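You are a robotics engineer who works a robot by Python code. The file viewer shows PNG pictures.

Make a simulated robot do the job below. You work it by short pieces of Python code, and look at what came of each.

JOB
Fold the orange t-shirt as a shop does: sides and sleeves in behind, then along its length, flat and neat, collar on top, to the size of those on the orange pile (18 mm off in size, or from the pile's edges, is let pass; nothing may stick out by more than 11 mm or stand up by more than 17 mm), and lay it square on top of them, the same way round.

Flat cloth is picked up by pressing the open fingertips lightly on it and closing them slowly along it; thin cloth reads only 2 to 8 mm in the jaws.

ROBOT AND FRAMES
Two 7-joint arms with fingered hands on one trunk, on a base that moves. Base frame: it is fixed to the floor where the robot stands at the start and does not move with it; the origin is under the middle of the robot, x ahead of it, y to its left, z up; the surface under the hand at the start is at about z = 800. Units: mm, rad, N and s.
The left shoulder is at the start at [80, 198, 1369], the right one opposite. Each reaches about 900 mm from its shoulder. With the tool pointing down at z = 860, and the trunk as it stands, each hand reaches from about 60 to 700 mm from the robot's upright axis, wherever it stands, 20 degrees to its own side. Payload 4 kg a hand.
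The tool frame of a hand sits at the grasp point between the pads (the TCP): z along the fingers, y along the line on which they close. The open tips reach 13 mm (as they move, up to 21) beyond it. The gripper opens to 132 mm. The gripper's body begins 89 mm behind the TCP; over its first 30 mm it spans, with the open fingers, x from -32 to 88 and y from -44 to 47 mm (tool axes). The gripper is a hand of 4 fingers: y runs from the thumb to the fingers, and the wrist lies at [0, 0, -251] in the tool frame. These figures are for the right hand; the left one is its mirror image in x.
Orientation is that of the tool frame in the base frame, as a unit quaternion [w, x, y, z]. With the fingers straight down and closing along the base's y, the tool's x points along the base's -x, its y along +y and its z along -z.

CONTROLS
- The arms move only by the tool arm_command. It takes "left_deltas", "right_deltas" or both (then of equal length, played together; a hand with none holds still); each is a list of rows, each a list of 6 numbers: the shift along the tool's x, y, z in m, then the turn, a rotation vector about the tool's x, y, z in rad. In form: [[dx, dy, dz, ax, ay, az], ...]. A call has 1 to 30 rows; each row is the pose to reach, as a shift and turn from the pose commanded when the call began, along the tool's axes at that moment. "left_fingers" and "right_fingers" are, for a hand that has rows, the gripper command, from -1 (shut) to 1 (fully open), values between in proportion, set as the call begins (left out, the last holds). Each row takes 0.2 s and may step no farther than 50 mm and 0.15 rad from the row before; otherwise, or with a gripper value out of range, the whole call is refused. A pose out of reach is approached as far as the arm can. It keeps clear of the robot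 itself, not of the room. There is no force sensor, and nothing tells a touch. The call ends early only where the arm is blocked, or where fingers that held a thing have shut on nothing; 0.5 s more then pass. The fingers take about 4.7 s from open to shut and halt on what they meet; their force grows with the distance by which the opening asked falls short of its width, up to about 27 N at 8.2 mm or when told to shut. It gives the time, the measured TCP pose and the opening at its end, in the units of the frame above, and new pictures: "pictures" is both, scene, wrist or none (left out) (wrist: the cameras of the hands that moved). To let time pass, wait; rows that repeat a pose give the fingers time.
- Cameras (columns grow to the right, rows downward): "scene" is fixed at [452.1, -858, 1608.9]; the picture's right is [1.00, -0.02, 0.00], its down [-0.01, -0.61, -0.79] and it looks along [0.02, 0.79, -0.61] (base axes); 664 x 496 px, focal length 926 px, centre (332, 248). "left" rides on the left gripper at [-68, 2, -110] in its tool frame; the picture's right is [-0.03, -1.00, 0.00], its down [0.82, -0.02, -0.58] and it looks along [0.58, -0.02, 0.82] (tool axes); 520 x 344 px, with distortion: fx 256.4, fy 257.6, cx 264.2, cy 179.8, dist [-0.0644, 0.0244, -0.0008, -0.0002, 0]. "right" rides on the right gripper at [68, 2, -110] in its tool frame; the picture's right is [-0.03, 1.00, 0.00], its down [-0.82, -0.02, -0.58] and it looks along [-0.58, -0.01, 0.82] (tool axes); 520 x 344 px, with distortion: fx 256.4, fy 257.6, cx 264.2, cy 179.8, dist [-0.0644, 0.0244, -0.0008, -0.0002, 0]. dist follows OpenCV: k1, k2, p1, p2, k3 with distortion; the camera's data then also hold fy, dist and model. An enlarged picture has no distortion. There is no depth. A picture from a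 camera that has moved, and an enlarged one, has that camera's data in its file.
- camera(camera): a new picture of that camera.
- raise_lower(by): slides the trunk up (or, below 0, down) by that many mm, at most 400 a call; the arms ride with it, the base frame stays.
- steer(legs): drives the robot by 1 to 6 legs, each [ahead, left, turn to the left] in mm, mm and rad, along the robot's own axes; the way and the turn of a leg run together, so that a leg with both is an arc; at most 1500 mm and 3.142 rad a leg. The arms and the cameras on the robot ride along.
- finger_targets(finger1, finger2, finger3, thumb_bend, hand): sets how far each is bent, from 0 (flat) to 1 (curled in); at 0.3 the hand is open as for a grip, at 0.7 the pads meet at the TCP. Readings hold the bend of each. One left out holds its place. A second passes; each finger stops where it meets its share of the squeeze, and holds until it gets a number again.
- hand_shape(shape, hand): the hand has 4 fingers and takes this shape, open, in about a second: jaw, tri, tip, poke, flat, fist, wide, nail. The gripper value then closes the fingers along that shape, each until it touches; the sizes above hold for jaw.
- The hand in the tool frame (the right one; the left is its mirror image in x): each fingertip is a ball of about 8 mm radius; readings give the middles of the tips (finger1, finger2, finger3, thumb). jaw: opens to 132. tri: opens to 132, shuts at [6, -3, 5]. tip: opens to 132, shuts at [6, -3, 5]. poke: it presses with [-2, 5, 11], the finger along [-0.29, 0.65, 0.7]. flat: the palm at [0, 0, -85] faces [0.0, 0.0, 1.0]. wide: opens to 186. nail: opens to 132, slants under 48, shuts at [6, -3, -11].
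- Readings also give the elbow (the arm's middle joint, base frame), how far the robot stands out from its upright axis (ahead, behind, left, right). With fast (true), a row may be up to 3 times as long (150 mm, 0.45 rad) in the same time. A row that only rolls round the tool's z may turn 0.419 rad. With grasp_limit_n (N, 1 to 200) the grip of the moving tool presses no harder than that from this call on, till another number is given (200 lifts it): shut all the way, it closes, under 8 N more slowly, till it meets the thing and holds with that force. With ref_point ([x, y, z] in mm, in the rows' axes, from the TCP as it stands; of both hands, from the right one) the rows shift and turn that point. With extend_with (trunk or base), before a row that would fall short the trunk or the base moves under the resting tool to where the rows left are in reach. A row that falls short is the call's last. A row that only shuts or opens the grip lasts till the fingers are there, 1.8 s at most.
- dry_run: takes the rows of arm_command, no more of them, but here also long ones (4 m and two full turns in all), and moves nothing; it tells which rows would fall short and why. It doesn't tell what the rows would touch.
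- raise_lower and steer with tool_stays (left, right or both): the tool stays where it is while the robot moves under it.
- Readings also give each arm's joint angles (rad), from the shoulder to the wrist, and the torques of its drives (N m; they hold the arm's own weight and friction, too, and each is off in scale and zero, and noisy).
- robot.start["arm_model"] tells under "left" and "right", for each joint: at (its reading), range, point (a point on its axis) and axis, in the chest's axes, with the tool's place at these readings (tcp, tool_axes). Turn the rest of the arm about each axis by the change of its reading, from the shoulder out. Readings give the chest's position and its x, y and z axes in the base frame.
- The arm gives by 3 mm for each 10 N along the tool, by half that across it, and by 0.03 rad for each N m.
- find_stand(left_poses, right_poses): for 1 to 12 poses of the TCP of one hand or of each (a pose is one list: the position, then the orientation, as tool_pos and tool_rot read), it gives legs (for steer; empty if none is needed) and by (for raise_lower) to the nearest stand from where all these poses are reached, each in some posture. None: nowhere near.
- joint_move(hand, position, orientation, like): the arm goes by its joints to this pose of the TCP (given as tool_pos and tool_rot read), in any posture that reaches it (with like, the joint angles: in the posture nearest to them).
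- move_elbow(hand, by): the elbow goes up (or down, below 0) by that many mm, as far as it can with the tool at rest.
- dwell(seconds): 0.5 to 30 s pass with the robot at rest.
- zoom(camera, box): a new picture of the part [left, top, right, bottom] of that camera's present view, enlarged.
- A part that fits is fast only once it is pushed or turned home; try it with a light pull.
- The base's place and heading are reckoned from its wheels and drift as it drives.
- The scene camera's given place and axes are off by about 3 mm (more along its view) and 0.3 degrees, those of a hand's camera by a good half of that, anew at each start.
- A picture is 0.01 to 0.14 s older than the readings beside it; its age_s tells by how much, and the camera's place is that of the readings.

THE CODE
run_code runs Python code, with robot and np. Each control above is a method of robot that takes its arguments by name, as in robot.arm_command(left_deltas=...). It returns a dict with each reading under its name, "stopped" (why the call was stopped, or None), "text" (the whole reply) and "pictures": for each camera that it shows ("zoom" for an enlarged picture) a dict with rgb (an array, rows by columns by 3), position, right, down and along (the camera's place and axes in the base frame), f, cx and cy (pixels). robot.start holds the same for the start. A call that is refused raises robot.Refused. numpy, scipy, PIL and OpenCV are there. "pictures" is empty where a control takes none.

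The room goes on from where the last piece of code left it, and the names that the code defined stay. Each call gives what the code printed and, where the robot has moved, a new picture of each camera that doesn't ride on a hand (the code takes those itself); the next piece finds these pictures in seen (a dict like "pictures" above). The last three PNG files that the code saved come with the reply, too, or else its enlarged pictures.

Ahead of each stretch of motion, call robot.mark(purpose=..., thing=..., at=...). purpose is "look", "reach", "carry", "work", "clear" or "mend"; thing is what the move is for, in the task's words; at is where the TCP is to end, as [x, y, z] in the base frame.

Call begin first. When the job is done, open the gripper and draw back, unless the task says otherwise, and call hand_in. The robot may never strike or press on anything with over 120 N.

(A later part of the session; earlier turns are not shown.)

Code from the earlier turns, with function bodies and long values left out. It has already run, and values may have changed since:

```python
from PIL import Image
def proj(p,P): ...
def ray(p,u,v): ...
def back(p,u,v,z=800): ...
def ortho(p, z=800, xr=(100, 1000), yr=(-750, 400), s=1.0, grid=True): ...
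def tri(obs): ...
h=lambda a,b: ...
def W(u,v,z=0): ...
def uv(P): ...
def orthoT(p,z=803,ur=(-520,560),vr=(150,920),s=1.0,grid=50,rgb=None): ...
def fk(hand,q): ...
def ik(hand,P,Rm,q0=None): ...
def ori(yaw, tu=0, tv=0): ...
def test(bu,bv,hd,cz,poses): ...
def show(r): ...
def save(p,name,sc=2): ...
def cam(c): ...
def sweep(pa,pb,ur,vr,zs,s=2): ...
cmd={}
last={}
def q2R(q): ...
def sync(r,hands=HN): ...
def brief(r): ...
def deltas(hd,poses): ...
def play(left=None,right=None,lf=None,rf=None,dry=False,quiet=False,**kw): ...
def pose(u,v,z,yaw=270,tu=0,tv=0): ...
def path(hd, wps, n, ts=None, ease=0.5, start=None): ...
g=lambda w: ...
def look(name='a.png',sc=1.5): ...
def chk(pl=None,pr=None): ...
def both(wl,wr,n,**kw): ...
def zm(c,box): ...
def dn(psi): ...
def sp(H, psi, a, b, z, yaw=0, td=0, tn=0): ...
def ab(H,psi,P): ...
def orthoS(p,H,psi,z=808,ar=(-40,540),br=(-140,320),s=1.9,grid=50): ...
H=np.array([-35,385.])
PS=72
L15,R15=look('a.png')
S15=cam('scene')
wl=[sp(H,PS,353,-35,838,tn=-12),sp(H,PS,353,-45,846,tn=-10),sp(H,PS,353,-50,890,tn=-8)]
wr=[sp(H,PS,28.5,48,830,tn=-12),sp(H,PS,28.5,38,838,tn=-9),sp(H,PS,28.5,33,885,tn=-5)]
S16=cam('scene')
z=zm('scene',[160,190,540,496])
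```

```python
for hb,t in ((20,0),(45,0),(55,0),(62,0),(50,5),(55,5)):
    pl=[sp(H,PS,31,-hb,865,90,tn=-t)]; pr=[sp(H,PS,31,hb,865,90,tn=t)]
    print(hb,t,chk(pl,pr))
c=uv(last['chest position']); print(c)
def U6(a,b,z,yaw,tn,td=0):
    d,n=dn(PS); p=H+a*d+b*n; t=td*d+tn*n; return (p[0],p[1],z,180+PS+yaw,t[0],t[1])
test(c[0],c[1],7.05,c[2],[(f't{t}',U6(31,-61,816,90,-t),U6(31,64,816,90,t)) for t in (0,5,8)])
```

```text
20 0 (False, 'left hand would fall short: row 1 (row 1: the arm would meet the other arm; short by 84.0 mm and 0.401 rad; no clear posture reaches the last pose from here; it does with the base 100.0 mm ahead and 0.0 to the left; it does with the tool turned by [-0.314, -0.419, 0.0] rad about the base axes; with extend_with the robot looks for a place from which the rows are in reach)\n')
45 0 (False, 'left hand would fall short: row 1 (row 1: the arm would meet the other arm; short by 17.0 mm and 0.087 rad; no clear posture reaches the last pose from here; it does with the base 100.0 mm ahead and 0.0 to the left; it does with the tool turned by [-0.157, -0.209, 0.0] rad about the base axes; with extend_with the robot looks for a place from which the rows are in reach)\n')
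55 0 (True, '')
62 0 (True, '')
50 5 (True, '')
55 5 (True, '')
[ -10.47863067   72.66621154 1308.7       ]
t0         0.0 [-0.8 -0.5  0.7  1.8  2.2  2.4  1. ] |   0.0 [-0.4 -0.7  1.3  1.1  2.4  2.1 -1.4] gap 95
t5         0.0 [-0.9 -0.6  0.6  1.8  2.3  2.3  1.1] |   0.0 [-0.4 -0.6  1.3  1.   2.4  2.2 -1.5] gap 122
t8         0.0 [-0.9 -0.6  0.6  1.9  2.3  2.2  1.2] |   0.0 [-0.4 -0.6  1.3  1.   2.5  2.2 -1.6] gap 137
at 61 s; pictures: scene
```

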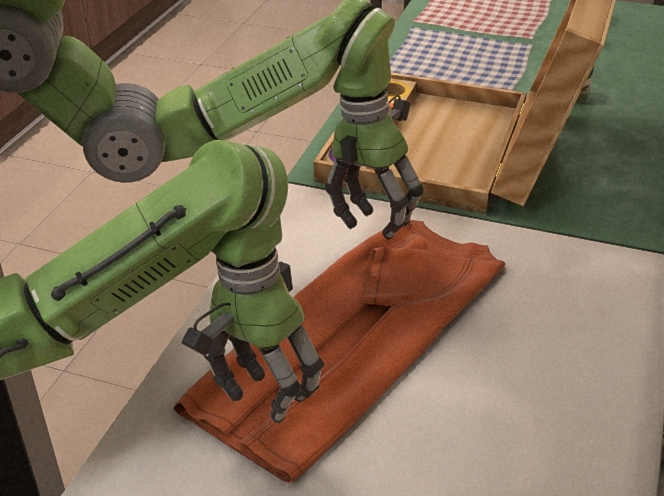

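```python
robot.mark(purpose='reach',thing='orange t-shirt: hem',at=sp(H,PS,31,64,816)[0].round().tolist())
wl=[sp(H,PS,170,-66,890,60,tn=-7),sp(H,PS,31,-61,858,90,tn=-4)]
wr=[sp(H,PS,29,62,872,75,tn=4),sp(H,PS,31,64,858,90,tn=4)]
r=both(wl,wr,16,ts=[.6,1],ease=.6,lf=g(34),rf=g(34))
L17,R17=look('a.png'); S17=cam('scene')
Image.fromarray(np.hstack([orthoS(L17,H,PS,808,(-50,130),(-130,130),3.2,25),orthoS(R17,H,PS,808,(-50,130),(-130,130),3.2,25)])).save('c.png')
z=zm('scene',[370,200,520,300]); save(z,'b.png',1.5)
```

```text
Traceback (most recent call last):
  File "code35", line 5, in <module>
    r=both(wl,wr,16,ts=[.6,1],ease=.6,lf=g(34),rf=g(34))
  File "code19", line 13, in both
    return play(pl,pr,**kw)
  File "code9", line 23, in play
    r=robot.arm_command(**a,**kw)
Refused: row 5 steps farther than a row can; nothing moved
at 61 s; pictures: scene
```

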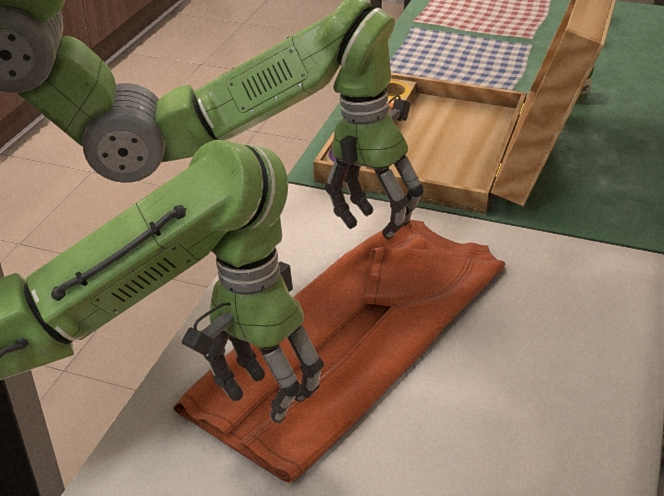

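```python
wl=[sp(H,PS,170,-66,890,60,tn=-7),sp(H,PS,31,-61,858,90,tn=-4)]
wr=[sp(H,PS,29,62,872,65,tn=4),sp(H,PS,31,64,858,90,tn=4)]
r=both(wl,wr,18,ts=[.6,1],ease=.5,lf=g(34),rf=g(34))
L17,R17=look('a.png'); S17=cam('scene')
Image.fromarray(np.hstack([orthoS(L17,H,PS,808,(-50,130),(-130,130),3.2,25),orthoS(R17,H,PS,808,(-50,130),(-130,130),3.2,25)])).save('c.png')
z=zm('scene',[370,200,520,300]); save(z,'b.png',1.5)
```

```text
t 65.6 stopped None chest [64.6, -35.2, 1312.5]
left uvz [ 13.7 336.5 858.3] err [ 0.4 -0.1  0.3] rot [-0.    -0.001 -0.004] w 32.8 tips [[-17.7, 24.5, 5.3], [18.1, 24.6, 4.9], [17.7, -25.5, 6.2], [-18.3, -24.9, 6.6]] 
   q [-0.862, -0.347, 0.346, 2.101, 1.908, 2.761, 0.773] tq [0.87, 3.77, 7.75, 6.45, 0.07, -0.05, -0.05]
right uvz [-25.  455.8 857.5] err [ 0.3  0.4 -0.5] rot [-0.002 -0.003  0.003] w 33.2 tips [[18.3, 25.6, 5.2], [-18.9, 24.6, 5.1], [-19.0, -25.0, 4.9], [18.7, -24.6, 5.1]] 
   q [-0.391, -0.572, 1.203, 1.227, 2.246, 2.449, -1.676] tq [-0.11, 6.46, 11.99, 7.27, -0.02, 0.0, 0.04]
at 66 s; pictures: scene, a.png, c.png, b.png
```

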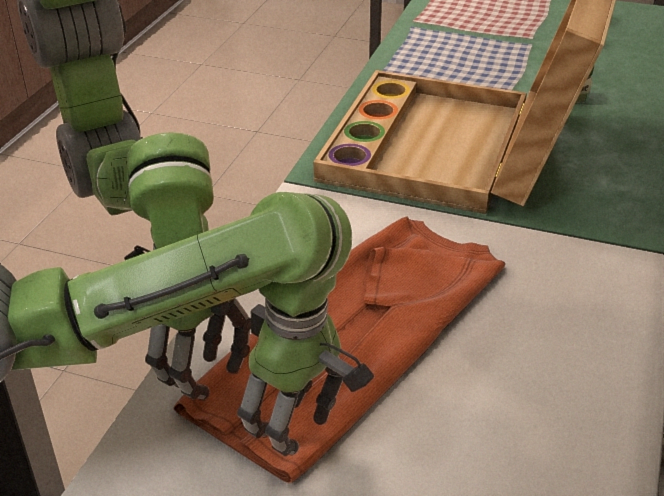

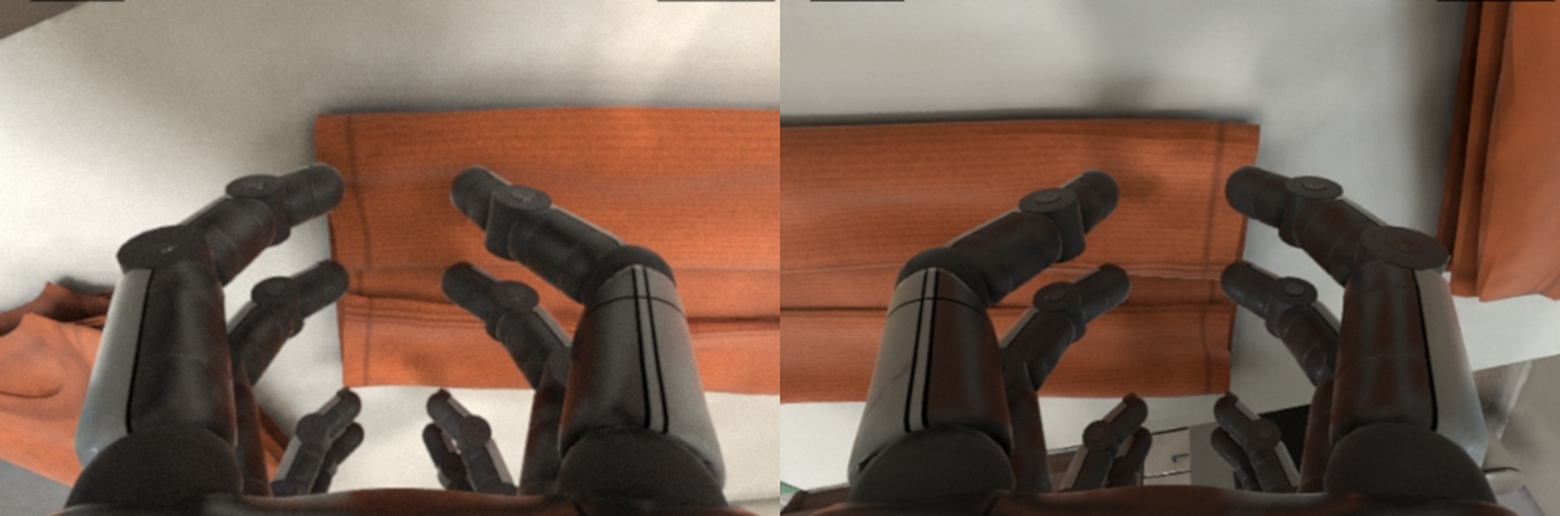

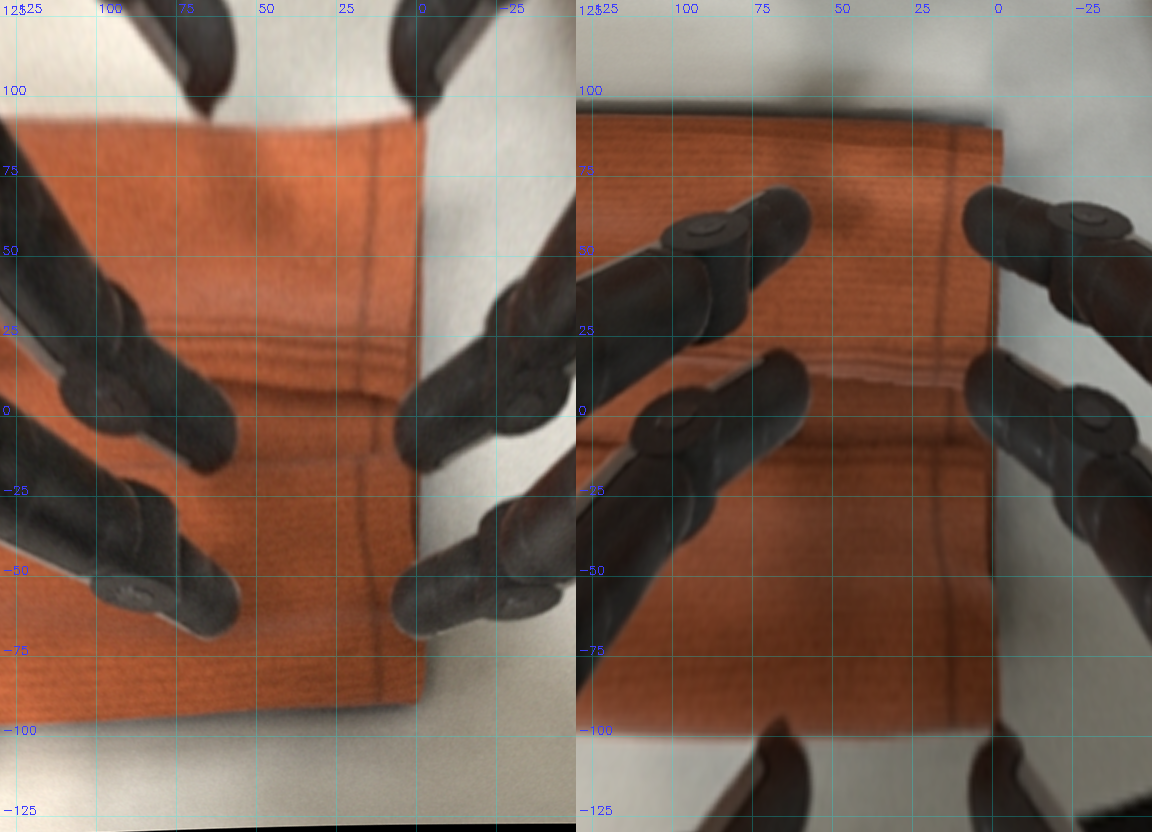

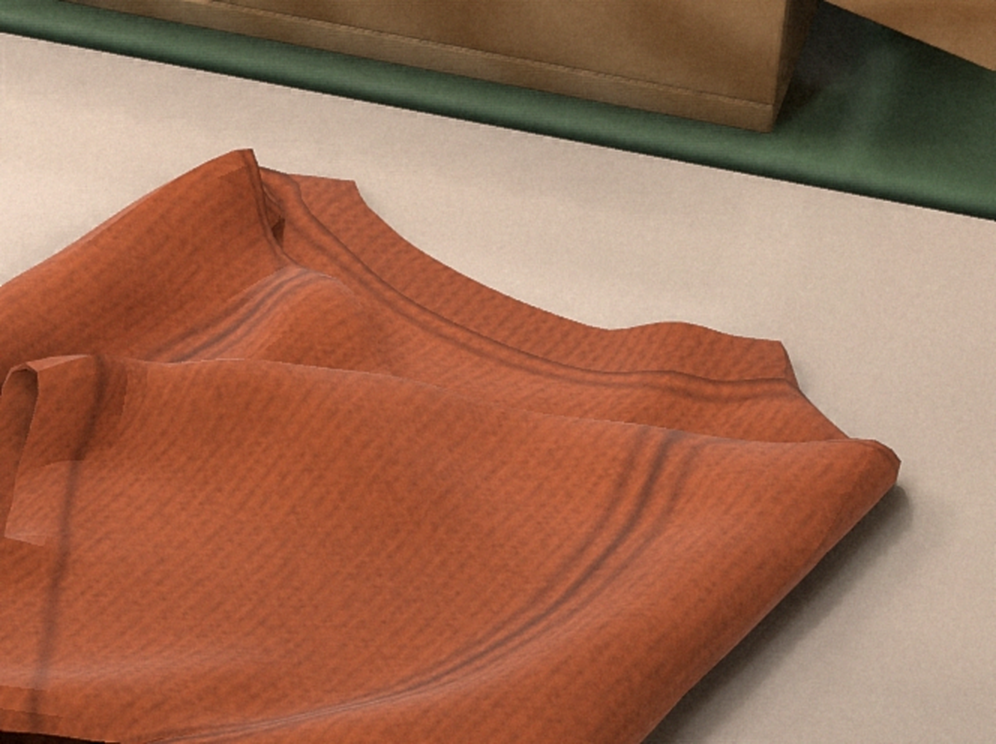

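```python
r=both([sp(H,PS,28,-62.5,815.8,90,tn=-3)],[sp(H,PS,28,62,815.8,90,tn=3)],5,ease=1)
r=play([cmd['left']]*3,[cmd['right']]*3,lf=-1,rf=-1)
L18,R18=look('a.png')
z=zm('scene',[150,340,350,490]); save(z,'b.png',1.5)
```

```text
t 67.1 stopped None chest [63.2, -34.7, 1312.8]
left uvz [ 11.1 334.6 817.9] err [0.2 0.4 2.1] rot [-0.005 -0.001 -0.003] w 33.3 tips [[-17.8, 24.3, 5.5], [18.1, 24.6, 4.9], [17.7, -25.5, 6.2], [-17.7, -25.4, 4.7]] 
   q [-0.869, -0.272, 0.15, 2.103, 2.131, 2.501, 1.004] tq [0.02, 2.64, 5.75, 4.48, 0.23, 0.28, -0.05]
right uvz [-26.7 452.9 818.8] err [0.8 0.2 3. ] rot [-0.006 -0.001  0.001] w 33.5 tips [[18.3, 25.6, 5.2], [-18.9, 24.6, 5.1], [-19.0, -25.0, 4.9], [18.7, -24.6, 5.1]] 
   q [-0.4, -0.539, 1.054, 1.269, 2.346, 2.288, -1.56] tq [-0.44, 3.85, 9.4, 5.87, -0.04, -0.11, 0.01]
t 69.4 stopped None chest [63.6, -34.8, 1312.5]
left uvz [ 10.9 334.8 818.4] err [-0.1  0.6  2.6] rot [-0.005 -0.003 -0.003] w 0.0 tips [[-18.4, 10.0, 6.1], [18.5, 9.3, 5.3], [18.3, -8.1, 6.6], [-18.0, -8.4, 5.7]] 
   q [-0.867, -0.272, 0.152, 2.105, 2.131, 2.505, 1.0] tq [0.36, 2.5, 5.03, 4.19, 0.15, 0.09, -0.02]
right uvz [-26.3 453.4 819. ] err [1.2 0.8 3.2] rot [-0.006 -0.001  0.001] w 0.0 tips [[18.2, 11.3, 4.9], [-17.9, 7.3, 5.4], [-17.8, -8.9, 6.1], [18.4, -6.5, 6.1]] 
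   q [-0.4, -0.539, 1.054, 1.271, 2.346, 2.288, -1.56] tq [-0.07, 3.69, 8.72, 5.28, -0.18, -0.02, 0.02]
at 71 s; pictures: scene, a.png, b.png
```

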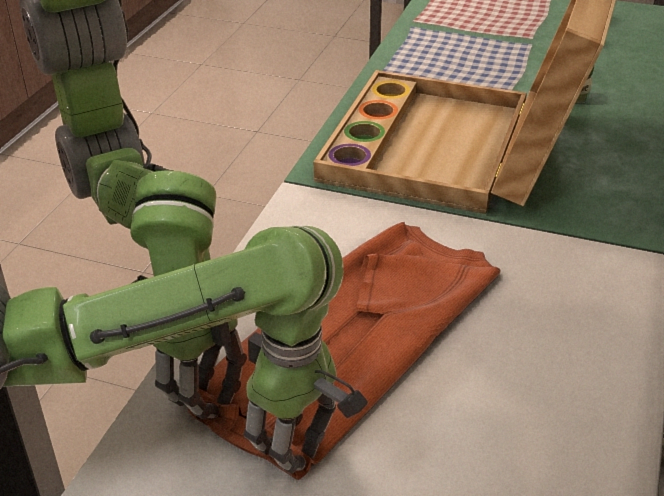

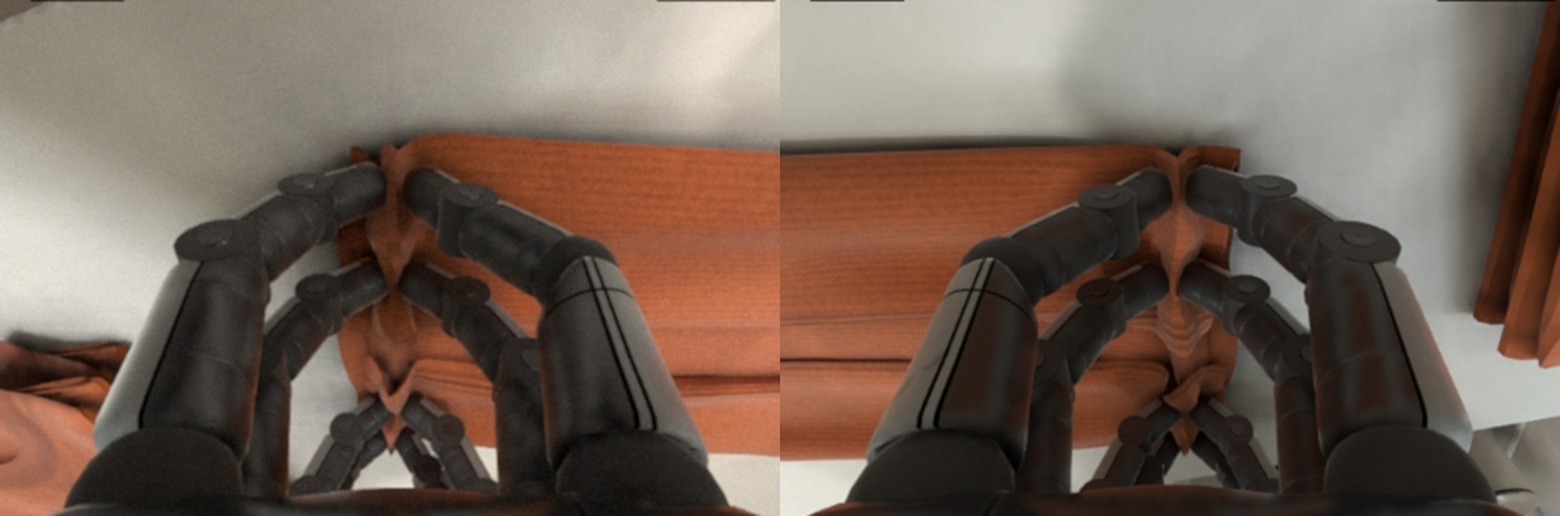

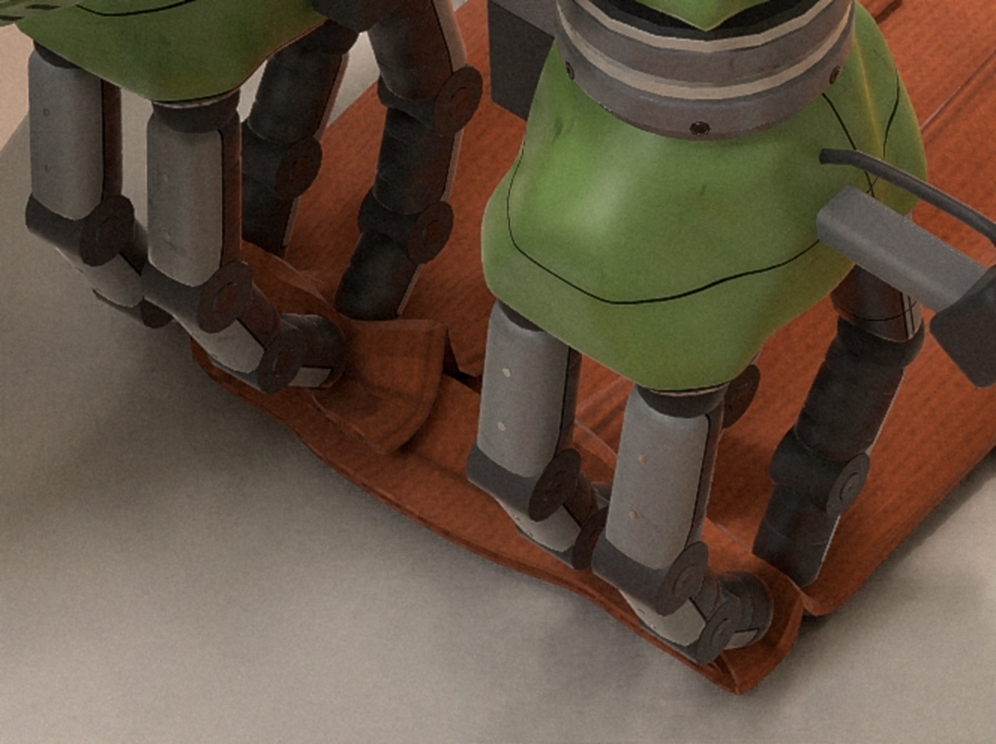

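```python
robot.mark(purpose='work',thing='orange t-shirt: fold along its length',at=sp(H,PS,294,62,845)[0].round().tolist())
wl=[sp(H,PS,26,-63.5,880,90,tn=-5),sp(H,PS,32,-64,955,90,tn=-8)]
wr=[sp(H,PS,26,63,880,90,tn=4,td=-3),sp(H,PS,32,63.5,955,90,tn=5,td=-8)]
r=both(wl,wr,11,ease=.6)
L19,R19=look('a.png'); S19=cam('scene')
z=zm('scene',[130,220,480,490]); save(z,'b.png',1.8)
```

```text
t 73.4 stopped None chest [64.4, -35.1, 1312.5]
left uvz [ 16.  334.4 955.1] err [0.8 0.4 0.1] rot [-0.004 -0.004 -0.003] w 0.0 tips [[-18.4, 10.0, 6.1], [18.5, 9.3, 5.3], [18.3, -8.1, 6.6], [-18.0, -8.4, 5.7]] 
   q [-0.892, -0.822, 1.194, 1.824, 1.768, 2.871, 0.681] tq [0.03, 2.63, 10.48, 5.74, -0.11, 0.08, 0.03]
right uvz [-23.8 455.3 954.8] err [ 0.4  0.  -0.2] rot [ 0.005 -0.002  0.006] w 0.0 tips [[18.2, 11.3, 4.9], [-17.9, 7.3, 5.4], [-17.8, -8.9, 6.1], [18.4, -6.5, 6.1]] 
   q [-0.309, -0.74, 1.532, 1.251, 2.175, 2.697, -1.895] tq [-0.43, 6.07, 12.26, 6.79, 0.08, -0.02, 0.02]
at 74 s; pictures: scene, a.png, b.png
```

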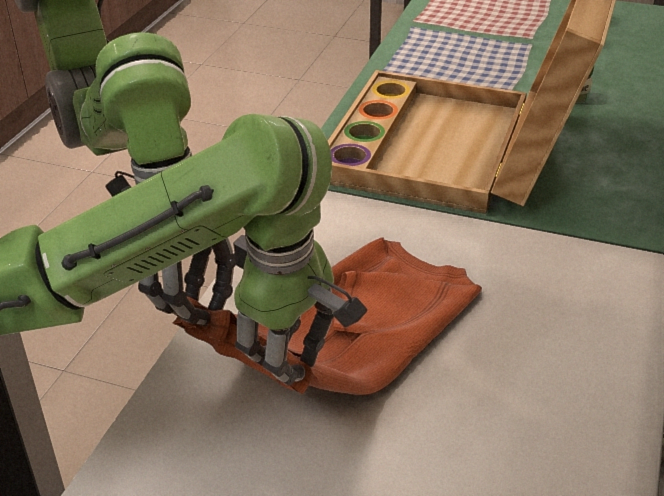

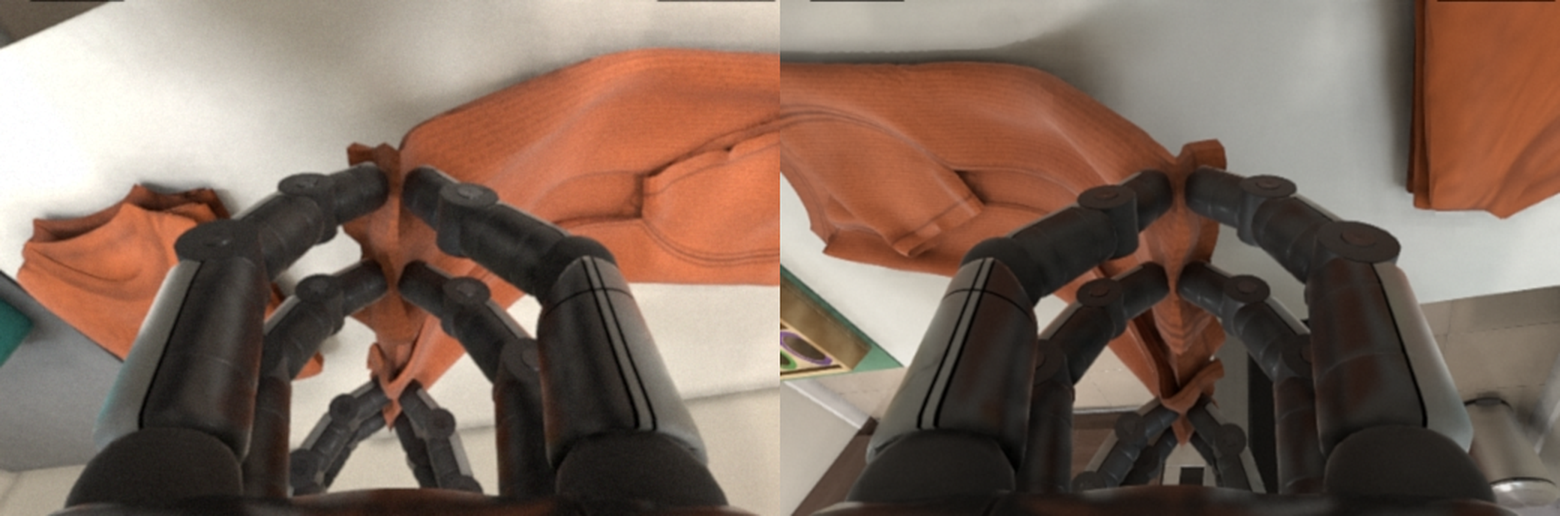

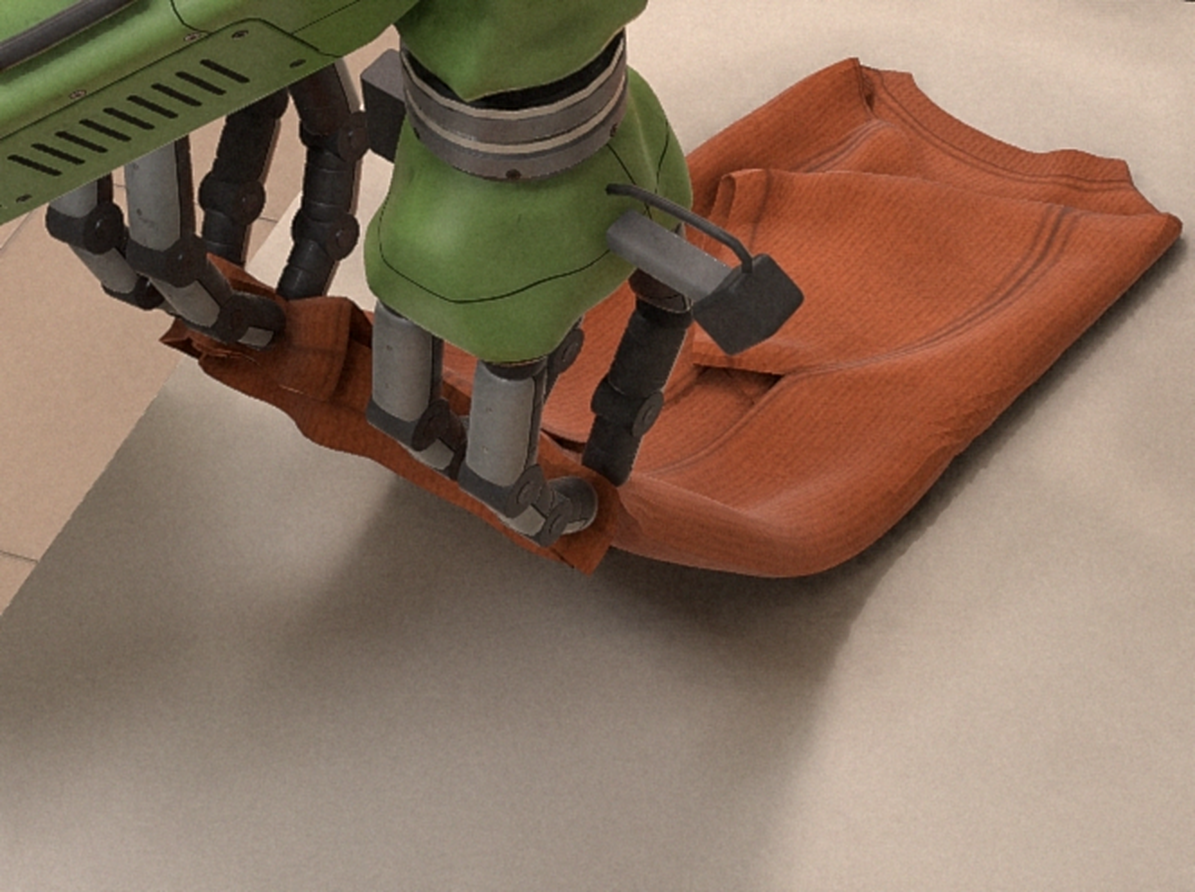

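```python
Image.fromarray(orthoS(S19,H,PS,806,(100,500),(-140,140),3,25)).save('b.png')
for aend,td in ((345,0),(345,-8),(330,-5),(310,0)):
    pl=[sp(H,PS,120,-64,985,90,tn=-12),sp(H,PS,230,-64,935,90,tn=-8),sp(H,PS,aend,-64,845,90,tn=-5,td=td)]
    pr=[sp(H,PS,120,63.5,985,90,tn=5,td=-14),sp(H,PS,230,63.5,935,90,tn=4,td=-8),sp(H,PS,aend,63.5,845,90,tn=2,td=td)]
    print(aend,td,chk(pl,pr))
```

```text
345 0 (False, "left hand would fall short: row 3 (row 3: the arm would meet the robot's body; short by 88.0 mm and 0.035 rad; another posture of the arm reaches the last pose; with extend_with the robot looks for a place from which the rows are in reach)\n")
345 -8 (False, "left hand would fall short: row 3 (row 3: the arm would meet the robot's body; short by 56.0 mm and 0.052 rad; another posture of the arm reaches the last pose; with extend_with the robot looks for a place from which the rows are in reach)\n")
330 -5 (False, "left hand would fall short: row 3 (row 3: the arm would meet the robot's body; short by 49.0 mm and 0.035 rad; another posture of the arm reaches the last pose; with extend_with the robot looks for a place from which the rows are in reach)\n")
310 0 (False, "left hand would fall short: row 3 (row 3: the arm would meet the robot's body; short by 46.0 mm and 0.017 rad; another posture of the arm reaches the last pose; with extend_with the robot looks for a place from which the rows are in reach)\n")
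at 74 s; pictures: scene, b.png
```

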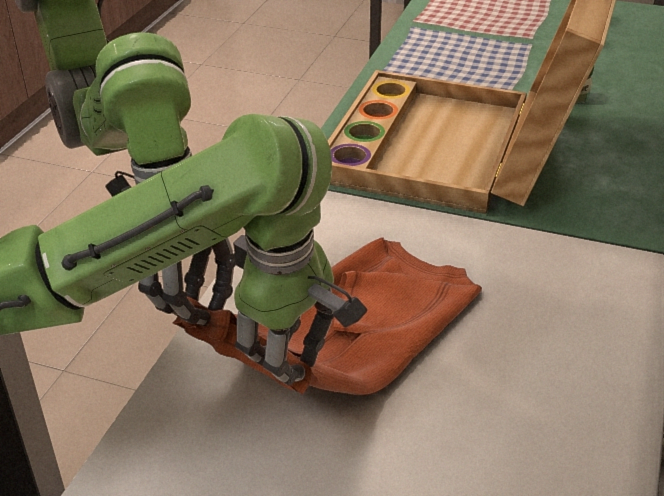

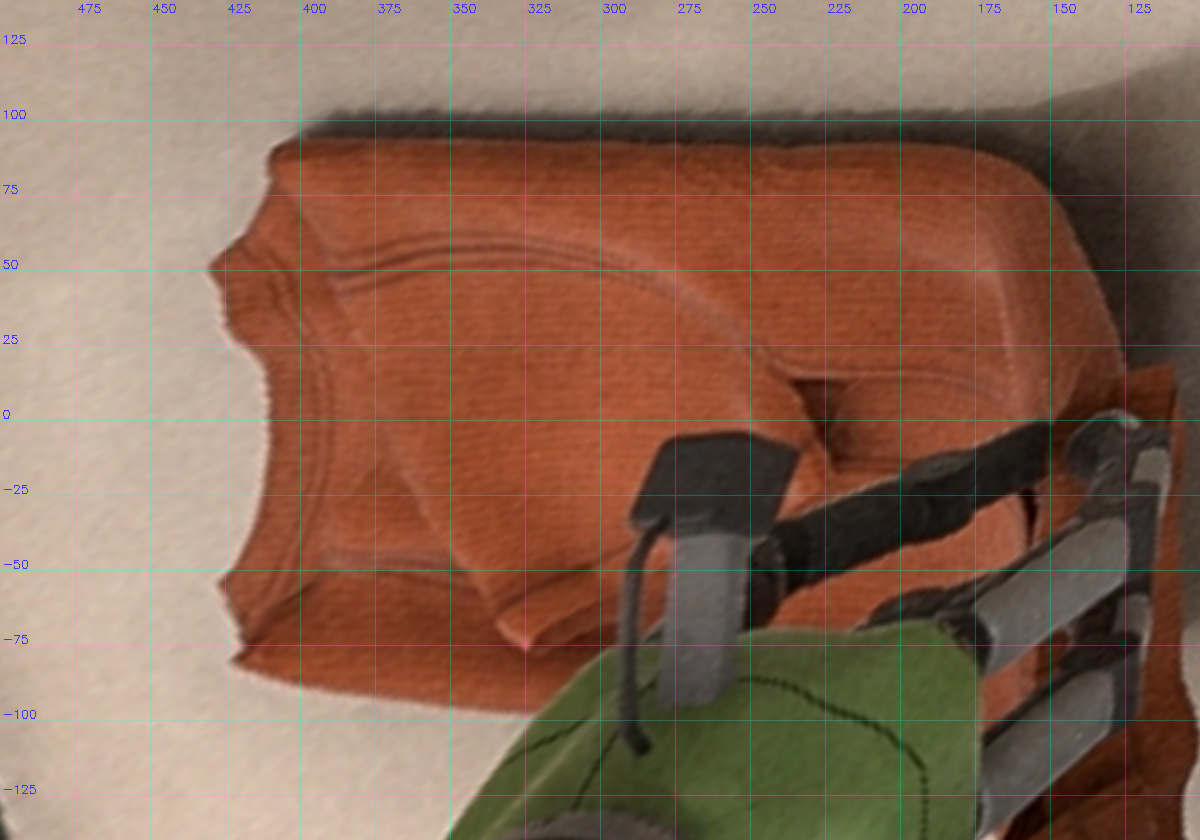

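```python
def roll(aend,zap,tl,aap=140):
    wl=[sp(H,PS,aap,-64,zap,90,tn=tl[0]),sp(H,PS,(aap+aend)/2+15,-64,zap-45,90,tn=tl[1]),sp(H,PS,aend,-64,860,90,tn=tl[2])]
    wr=[sp(H,PS,aap,63.5,zap,90,tn=5,td=-14),sp(H,PS,(aap+aend)/2+15,63.5,zap-45,90,tn=3,td=-10),sp(H,PS,aend,63.5,860,90,tn=0,td=-5)]
    return wl,wr
for aend,zap,tl in [(345,985,(-12,-8,-5)),(345,965,(-10,-6,-3)),(345,965,(-14,-14,-8)),(345,945,(-8,-4,0)),(345,985,(-18,-14,-6))]:
    wl,wr=roll(aend,zap,tl); print(aend,zap,tl,chk(path('left',wl,20),path('right',wr,20)))
```

```text
345 985 (-12, -8, -5) (False, "left hand would fall short: row 14 (row 14: the arm would meet the robot's body; short by 10.0 mm and 0.0 rad; another posture of the arm reaches the last pose; with extend_with the robot looks for a place from which the rows are in reach)\n")
345 965 (-10, -6, -3) (False, "left hand would fall short: row 15 (row 15: the arm would meet the robot's body; short by 13.0 mm and 0.0 rad; another posture of the arm reaches the last pose; with extend_with the robot looks for a place from which the rows are in reach)\n")
345 965 (-14, -14, -8) (True, '')
345 945 (-8, -4, 0) (False, "left hand would fall short: row 16 (row 16: the arm would meet the robot's body; short by 13.0 mm and 0.017 rad; another posture of the arm reaches the last pose; with extend_with the robot looks for a place from which the rows are in reach)\n")
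345 985 (-18, -14, -6) (False, "left hand would fall short: row 13 (row 13: the arm would meet the robot's body; short by 9.0 mm and 0.0 rad; another posture of the arm reaches the last pose; with extend_with the robot looks for a place from which the rows are in reach)\n")
at 74 s; pictures: scene
```

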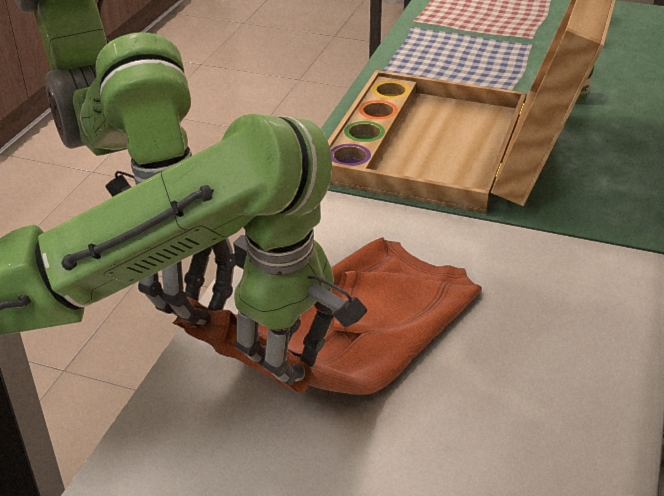

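```python
def roll(aend,zap,tl,db=0,zm_=40,aap=130,zend=862):
    wl=[sp(H,PS,aap,-64+db,zap,90,tn=tl[0]),sp(H,PS,255,-64+db,zap-zm_,90,tn=tl[1]),sp(H,PS,aend,-64+db,zend,90,tn=tl[2])]
    wr=[sp(H,PS,aap,63.5,zap,90,tn=3,td=-14),sp(H,PS,255,63.5,zap-zm_,90,tn=0,td=-12),sp(H,PS,aend,63.5,zend,90,tn=-2,td=-7)]
    return wl,wr
for zap,tl in [(960,(-14,-14,-8)),(960,(-16,-17,-10)),(950,(-13,-13,-8)),(950,(-11,-11,-6))]:
    res=[]
    for db,dz in ((0,0),(-8,0),(-16,0),(0,15),(0,30)):
        wl,wr=roll(345,zap+dz,tl,db); res.append(chk(path('left',wl,20),path('right',wr,20))[0])
    print(zap,tl,res)
```

```text
960 (-14, -14, -8) [False, False, False, False, False]
960 (-16, -17, -10) [False, False, False, False, False]
950 (-13, -13, -8) [False, False, False, False, False]
950 (-11, -11, -6) [False, False, False, False, False]
at 74 s; pictures: scene
```

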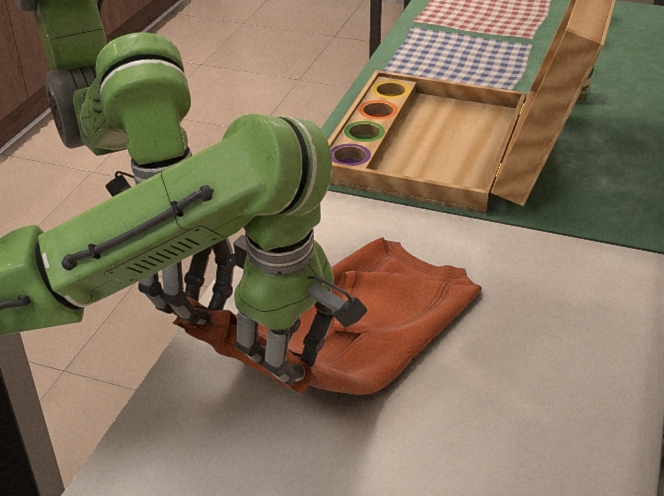

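```python
def roll(aend,zap,tl,dl,db=0,zm_=45,aap=130,zend=858):
    wl=[sp(H,PS,aap,-64+db,zap,90,tn=tl[0],td=dl[0]),sp(H,PS,255,-64+db,zap-zm_,90,tn=tl[1],td=dl[1]),sp(H,PS,aend,-64+db,zend,90,tn=tl[2],td=dl[2])]
    wr=[sp(H,PS,aap,63.5,zap,90,tn=4,td=-14),sp(H,PS,255,63.5,zap-zm_,90,tn=3,td=-12),sp(H,PS,aend,63.5,zend,90,tn=0,td=-7)]
    return wl,wr
for tl in [(-12,-8,-4),(-14,-14,-8),(-20,-18,-8)]:
  for dl in [(0,0,0),(-8,-12,-10),(-10,-20,-15),(8,10,8)]:
    res=[]
    for db,dz in ((0,0),(-10,0),(0,20)):
        wl,wr=roll(350,955+dz,tl,dl,db); ok,t=chk(path('left',wl,20),path('right',wr,20)); res.append('ok' if ok else t[:4]+t[28:42].replace('\n',' '))
    print(tl,dl,res)
```

```text
(-12, -8, -4) (0, 0, 0) ['leftrow 15 (row 15', 'leftrow 14 (row 14', 'leftrow 14 (row 14']
(-12, -8, -4) (-8, -12, -10) ['ok', 'leftrow 18 (row 18', 'ok']
(-12, -8, -4) (-10, -20, -15) ['ok', 'ok', 'ok']
(-12, -8, -4) (8, 10, 8) ['leftrow 12, 13, 14', 'leftrow 12, 13, 14', 'leftrow 12, 13, 14']
(-14, -14, -8) (0, 0, 0) ['leftrow 14 (row 14', 'leftrow 13 (row 13', 'leftrow 13 (row 13']
(-14, -14, -8) (-8, -12, -10) ['ok', 'leftrow 17 (row 17', 'ok']
(-14, -14, -8) (-10, -20, -15) ['ok', 'ok', 'ok']
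(-14, -14, -8) (8, 10, 8) ['leftrow 11 (row 11', 'leftrow 11 (row 11', 'leftrow 11, 12, 13']
(-20, -18, -8) (0, 0, 0) ['leftrow 13 (row 13', 'leftrow 13 (row 13', 'leftrow 13 (row 13']
(-20, -18, -8) (-8, -12, -10) ['ok', 'leftrow 16 (row 16', 'ok']
(-20, -18, -8) (-10, -20, -15) ['ok', 'ok', 'ok']
(-20, -18, -8) (8, 10, 8) ['leftrow 11 (row 11', 'leftrow 11 (row 11', 'leftrow 11 (row 11']
at 74 s; pictures: scene
```

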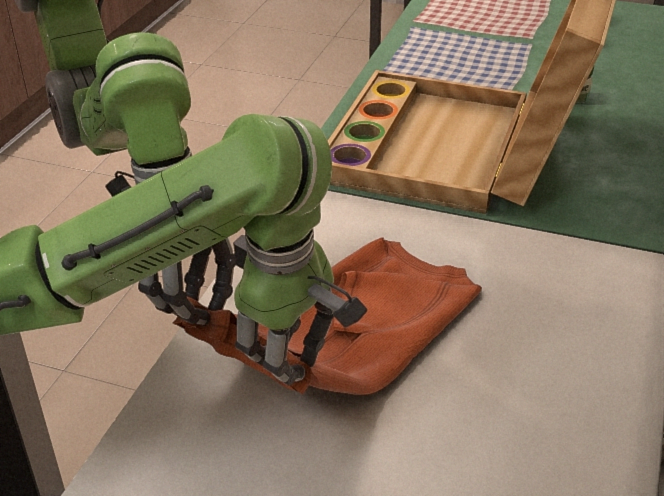

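```python
wl=[sp(H,PS,135,-64,972,90,tn=-12,td=-10),sp(H,PS,250,-64,930,90,tn=-8,td=-19),sp(H,PS,335,-64,866,90,tn=-4,td=-14)]
wr=[sp(H,PS,135,63.5,972,90,tn=4,td=-14),sp(H,PS,250,63.5,930,90,tn=3,td=-14),sp(H,PS,335,63.5,866,90,tn=1,td=-10)]
r=both(wl,wr,22,ease=.5)
L20,R20=look('a.png'); S20=cam('scene')
z=zm('scene',[250,200,560,430]); save(z,'b.png',1.8)
Image.fromarray(np.hstack([orthoS(L20,H,PS,806,(140,500),(-140,140),2,25),orthoS(R20,H,PS,806,(140,500),(-140,140),2,25)])).save('c.png')
```

```text
t 79.0 stopped None chest [65.6, -34.0, 1314.5]
left uvz [304.6 427.7 866. ] err [1.2 0.1 0. ] rot [-0.003  0.003 -0.003] w 0.0 tips [[-18.4, 10.0, 6.1], [17.5, 8.9, 5.9], [18.3, -8.1, 6.6], [-18.0, -8.4, 5.7]] 
   q [0.084, -0.677, 0.934, 1.693, 2.19, 2.189, 0.223] tq [0.13, 3.98, 9.75, 6.42, -0.24, -0.3, 0.0]
right uvz [265.2 547.6 865.6] err [ 1.2 -1.3 -0.4] rot [-0.002  0.004  0.002] w 0.0 tips [[18.2, 11.3, 4.9], [-17.9, 7.3, 5.4], [-17.8, -8.9, 6.1], [18.4, -6.5, 6.1]] 
   q [-0.733, 0.517, 0.51, 0.67, 2.635, 1.862, -0.99] tq [0.13, 18.26, 13.94, 7.65, 0.05, -0.31, 0.02]
at 79 s; pictures: scene, a.png, b.png, c.png
```

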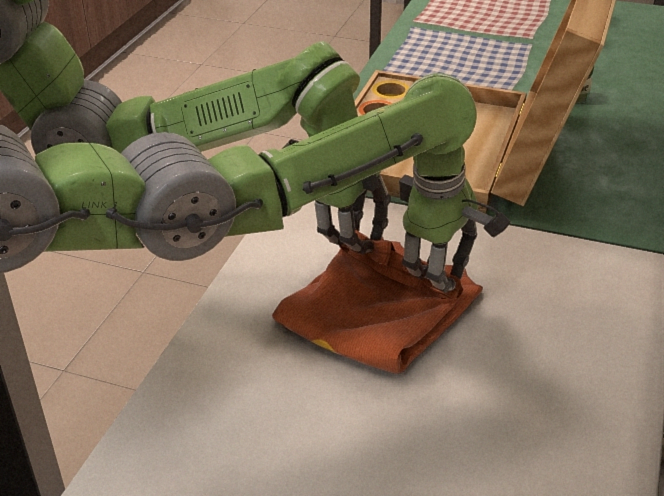

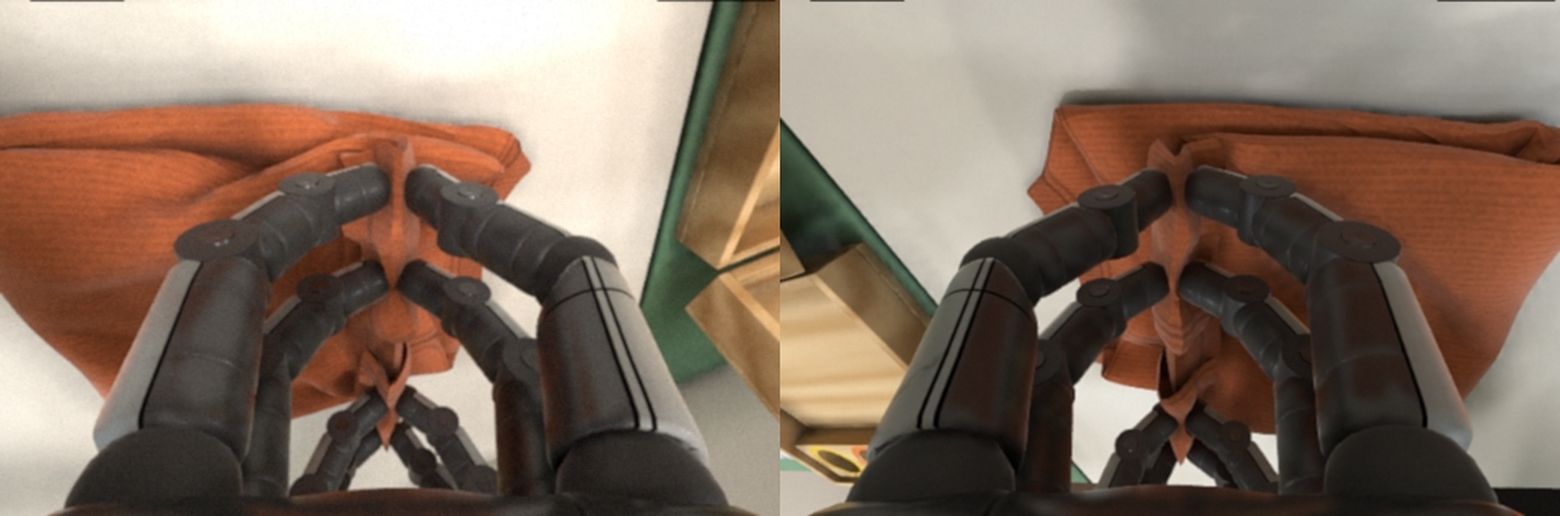

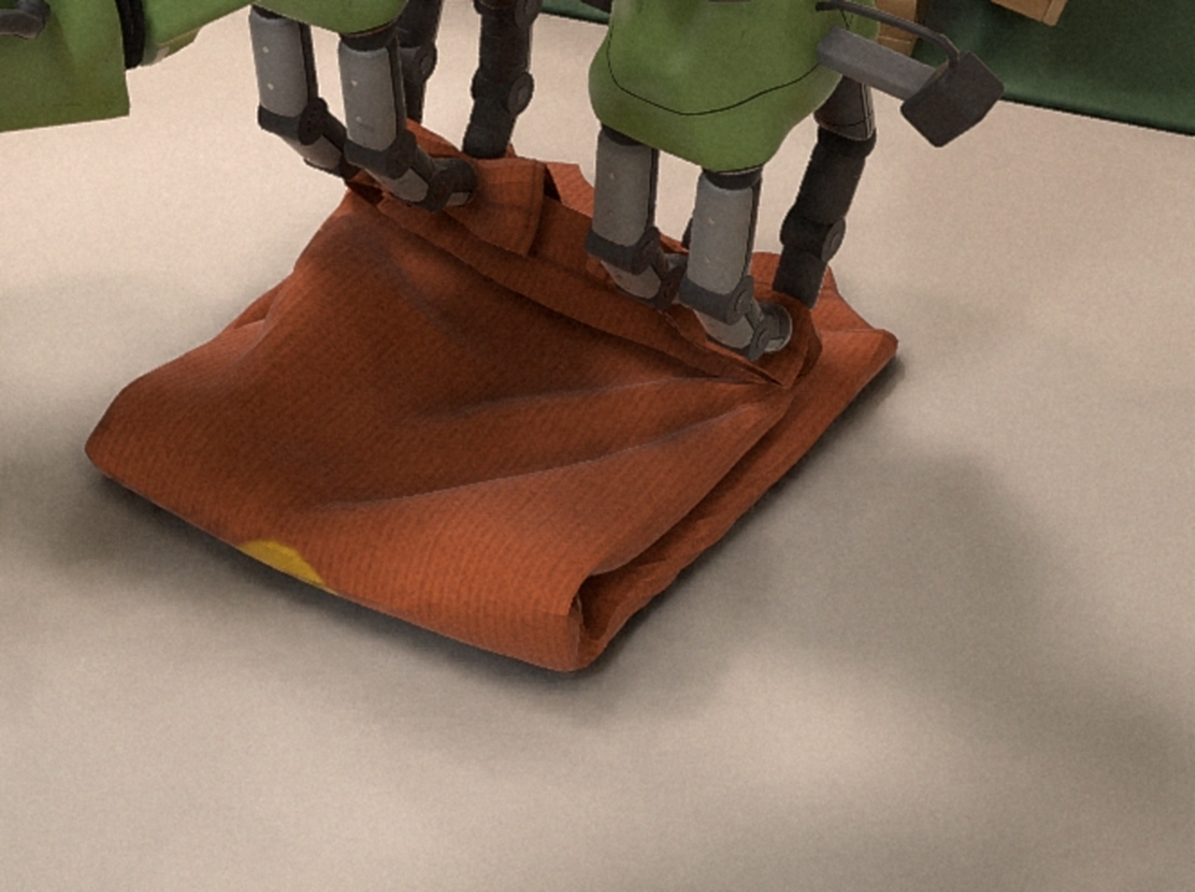

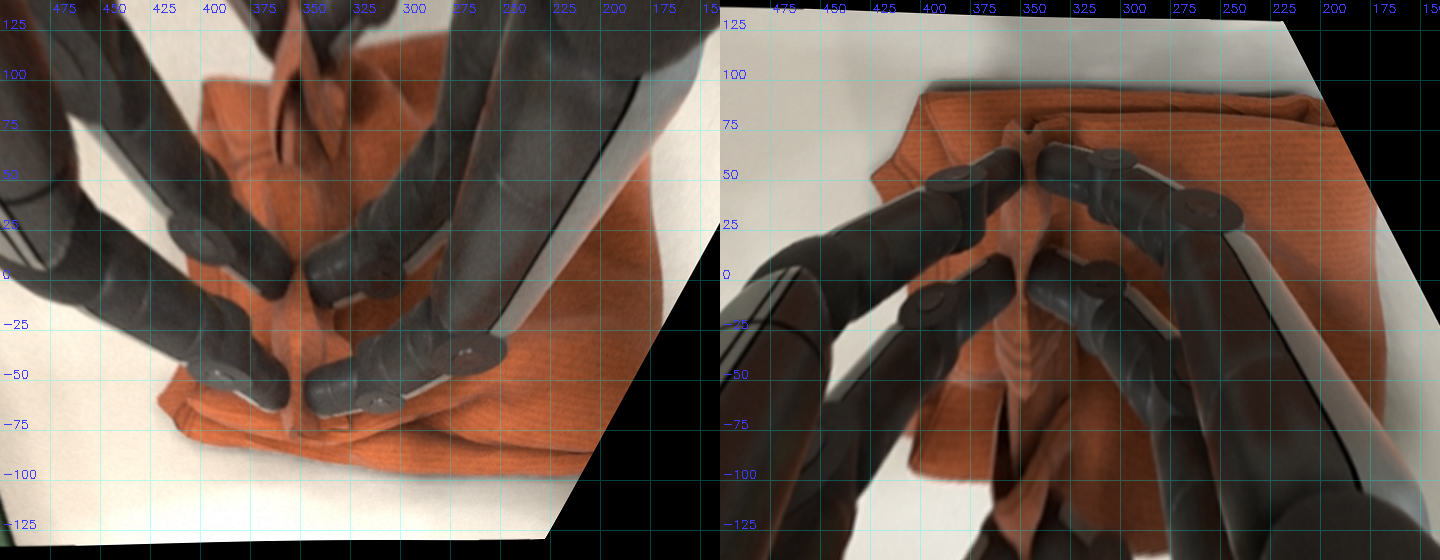

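```python
r=both([sp(H,PS,347,-65,843,90,tn=-4,td=-9)],[sp(H,PS,347,65,843,90,tn=0,td=-8)],4,ease=.8)
if r:
    robot.mark(purpose='clear',thing='orange t-shirt',at=sp(H,PS,350,64,900)[0].round().tolist())
    wl=[sp(H,PS,352,-65,843,90,tn=-4,td=-9),sp(H,PS,360,-65,853,90,tn=-4,td=-11),sp(H,PS,352,-65,900,90,tn=-5,td=-16)]
    wr=[sp(H,PS,352,65,843,90,tn=0,td=-9),sp(H,PS,360,65,853,90,tn=0,td=-11),sp(H,PS,352,65,900,90,tn=1,td=-12)]
    r=both(wl,wr,12,ts=[.33,.66,1],ease=.3,lf=g(48),rf=g(48))
L21,R21=look('a.png'); S21=cam('scene')
z=zm('scene',[250,200,560,430]); save(z,'b.png',1.8)
Image.fromarray(orthoS(S21,H,PS,812,(130,500),(-140,140),3,25)).save('c.png')
```

```text
t 80.5 stopped None chest [65.8, -33.9, 1314.5]
left uvz [316.3 430.7 842.3] err [ 1.2  0.3 -0.7] rot [ 0.001 -0.002  0.001] w 0.0 tips [[-18.4, 10.0, 6.1], [17.5, 8.9, 5.9], [18.3, -8.1, 6.6], [-18.0, -8.4, 5.7]] 
   q [0.188, -0.606, 0.901, 1.606, 2.29, 2.18, 0.159] tq [0.52, 3.98, 9.65, 6.33, -0.25, -0.16, -0.02]
right uvz [275.9 553.7 843. ] err [ 1.  -0.3  0. ] rot [-0.001  0.002  0.001] w 0.0 tips [[18.2, 11.3, 4.9], [-17.9, 7.3, 5.4], [-17.8, -8.9, 6.1], [18.4, -6.5, 6.1]] 
   q [-0.75, 0.661, 0.363, 0.557, 2.656, 1.744, -0.923] tq [0.3, 19.41, 13.46, 7.34, -0.2, -0.44, 0.0]
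t 83.6 stopped None chest [65.7, -34.0, 1314.4]
left uvz [320.4 432.1 899.6] err [ 0.5  0.1 -0.4] rot [-0.001  0.001 -0.004] w 48.9 tips [[-17.5, 32.6, 5.4], [18.4, 32.4, 5.4], [19.1, -32.3, 5.5], [-18.2, -32.2, 4.6]] 
   q [0.119, -0.691, 1.012, 1.71, 2.129, 2.262, 0.127] tq [0.85, 3.61, 10.57, 6.4, -0.26, -0.16, -0.07]
right uvz [281.4 555.2 899.4] err [ 1.7 -0.3 -0.6] rot [-0.002 -0.001 -0.001] w 48.3 tips [[17.8, 32.8, 5.7], [-18.2, 32.6, 4.6], [-17.3, -33.1, 5.4], [17.3, -32.1, 5.3]] 
   q [-0.738, 0.564, 0.525, 0.663, 2.627, 1.899, -0.997] tq [-0.11, 19.38, 14.26, 7.39, -0.07, -0.09, -0.05]
at 84 s; pictures: scene, a.png, b.png, c.png
```

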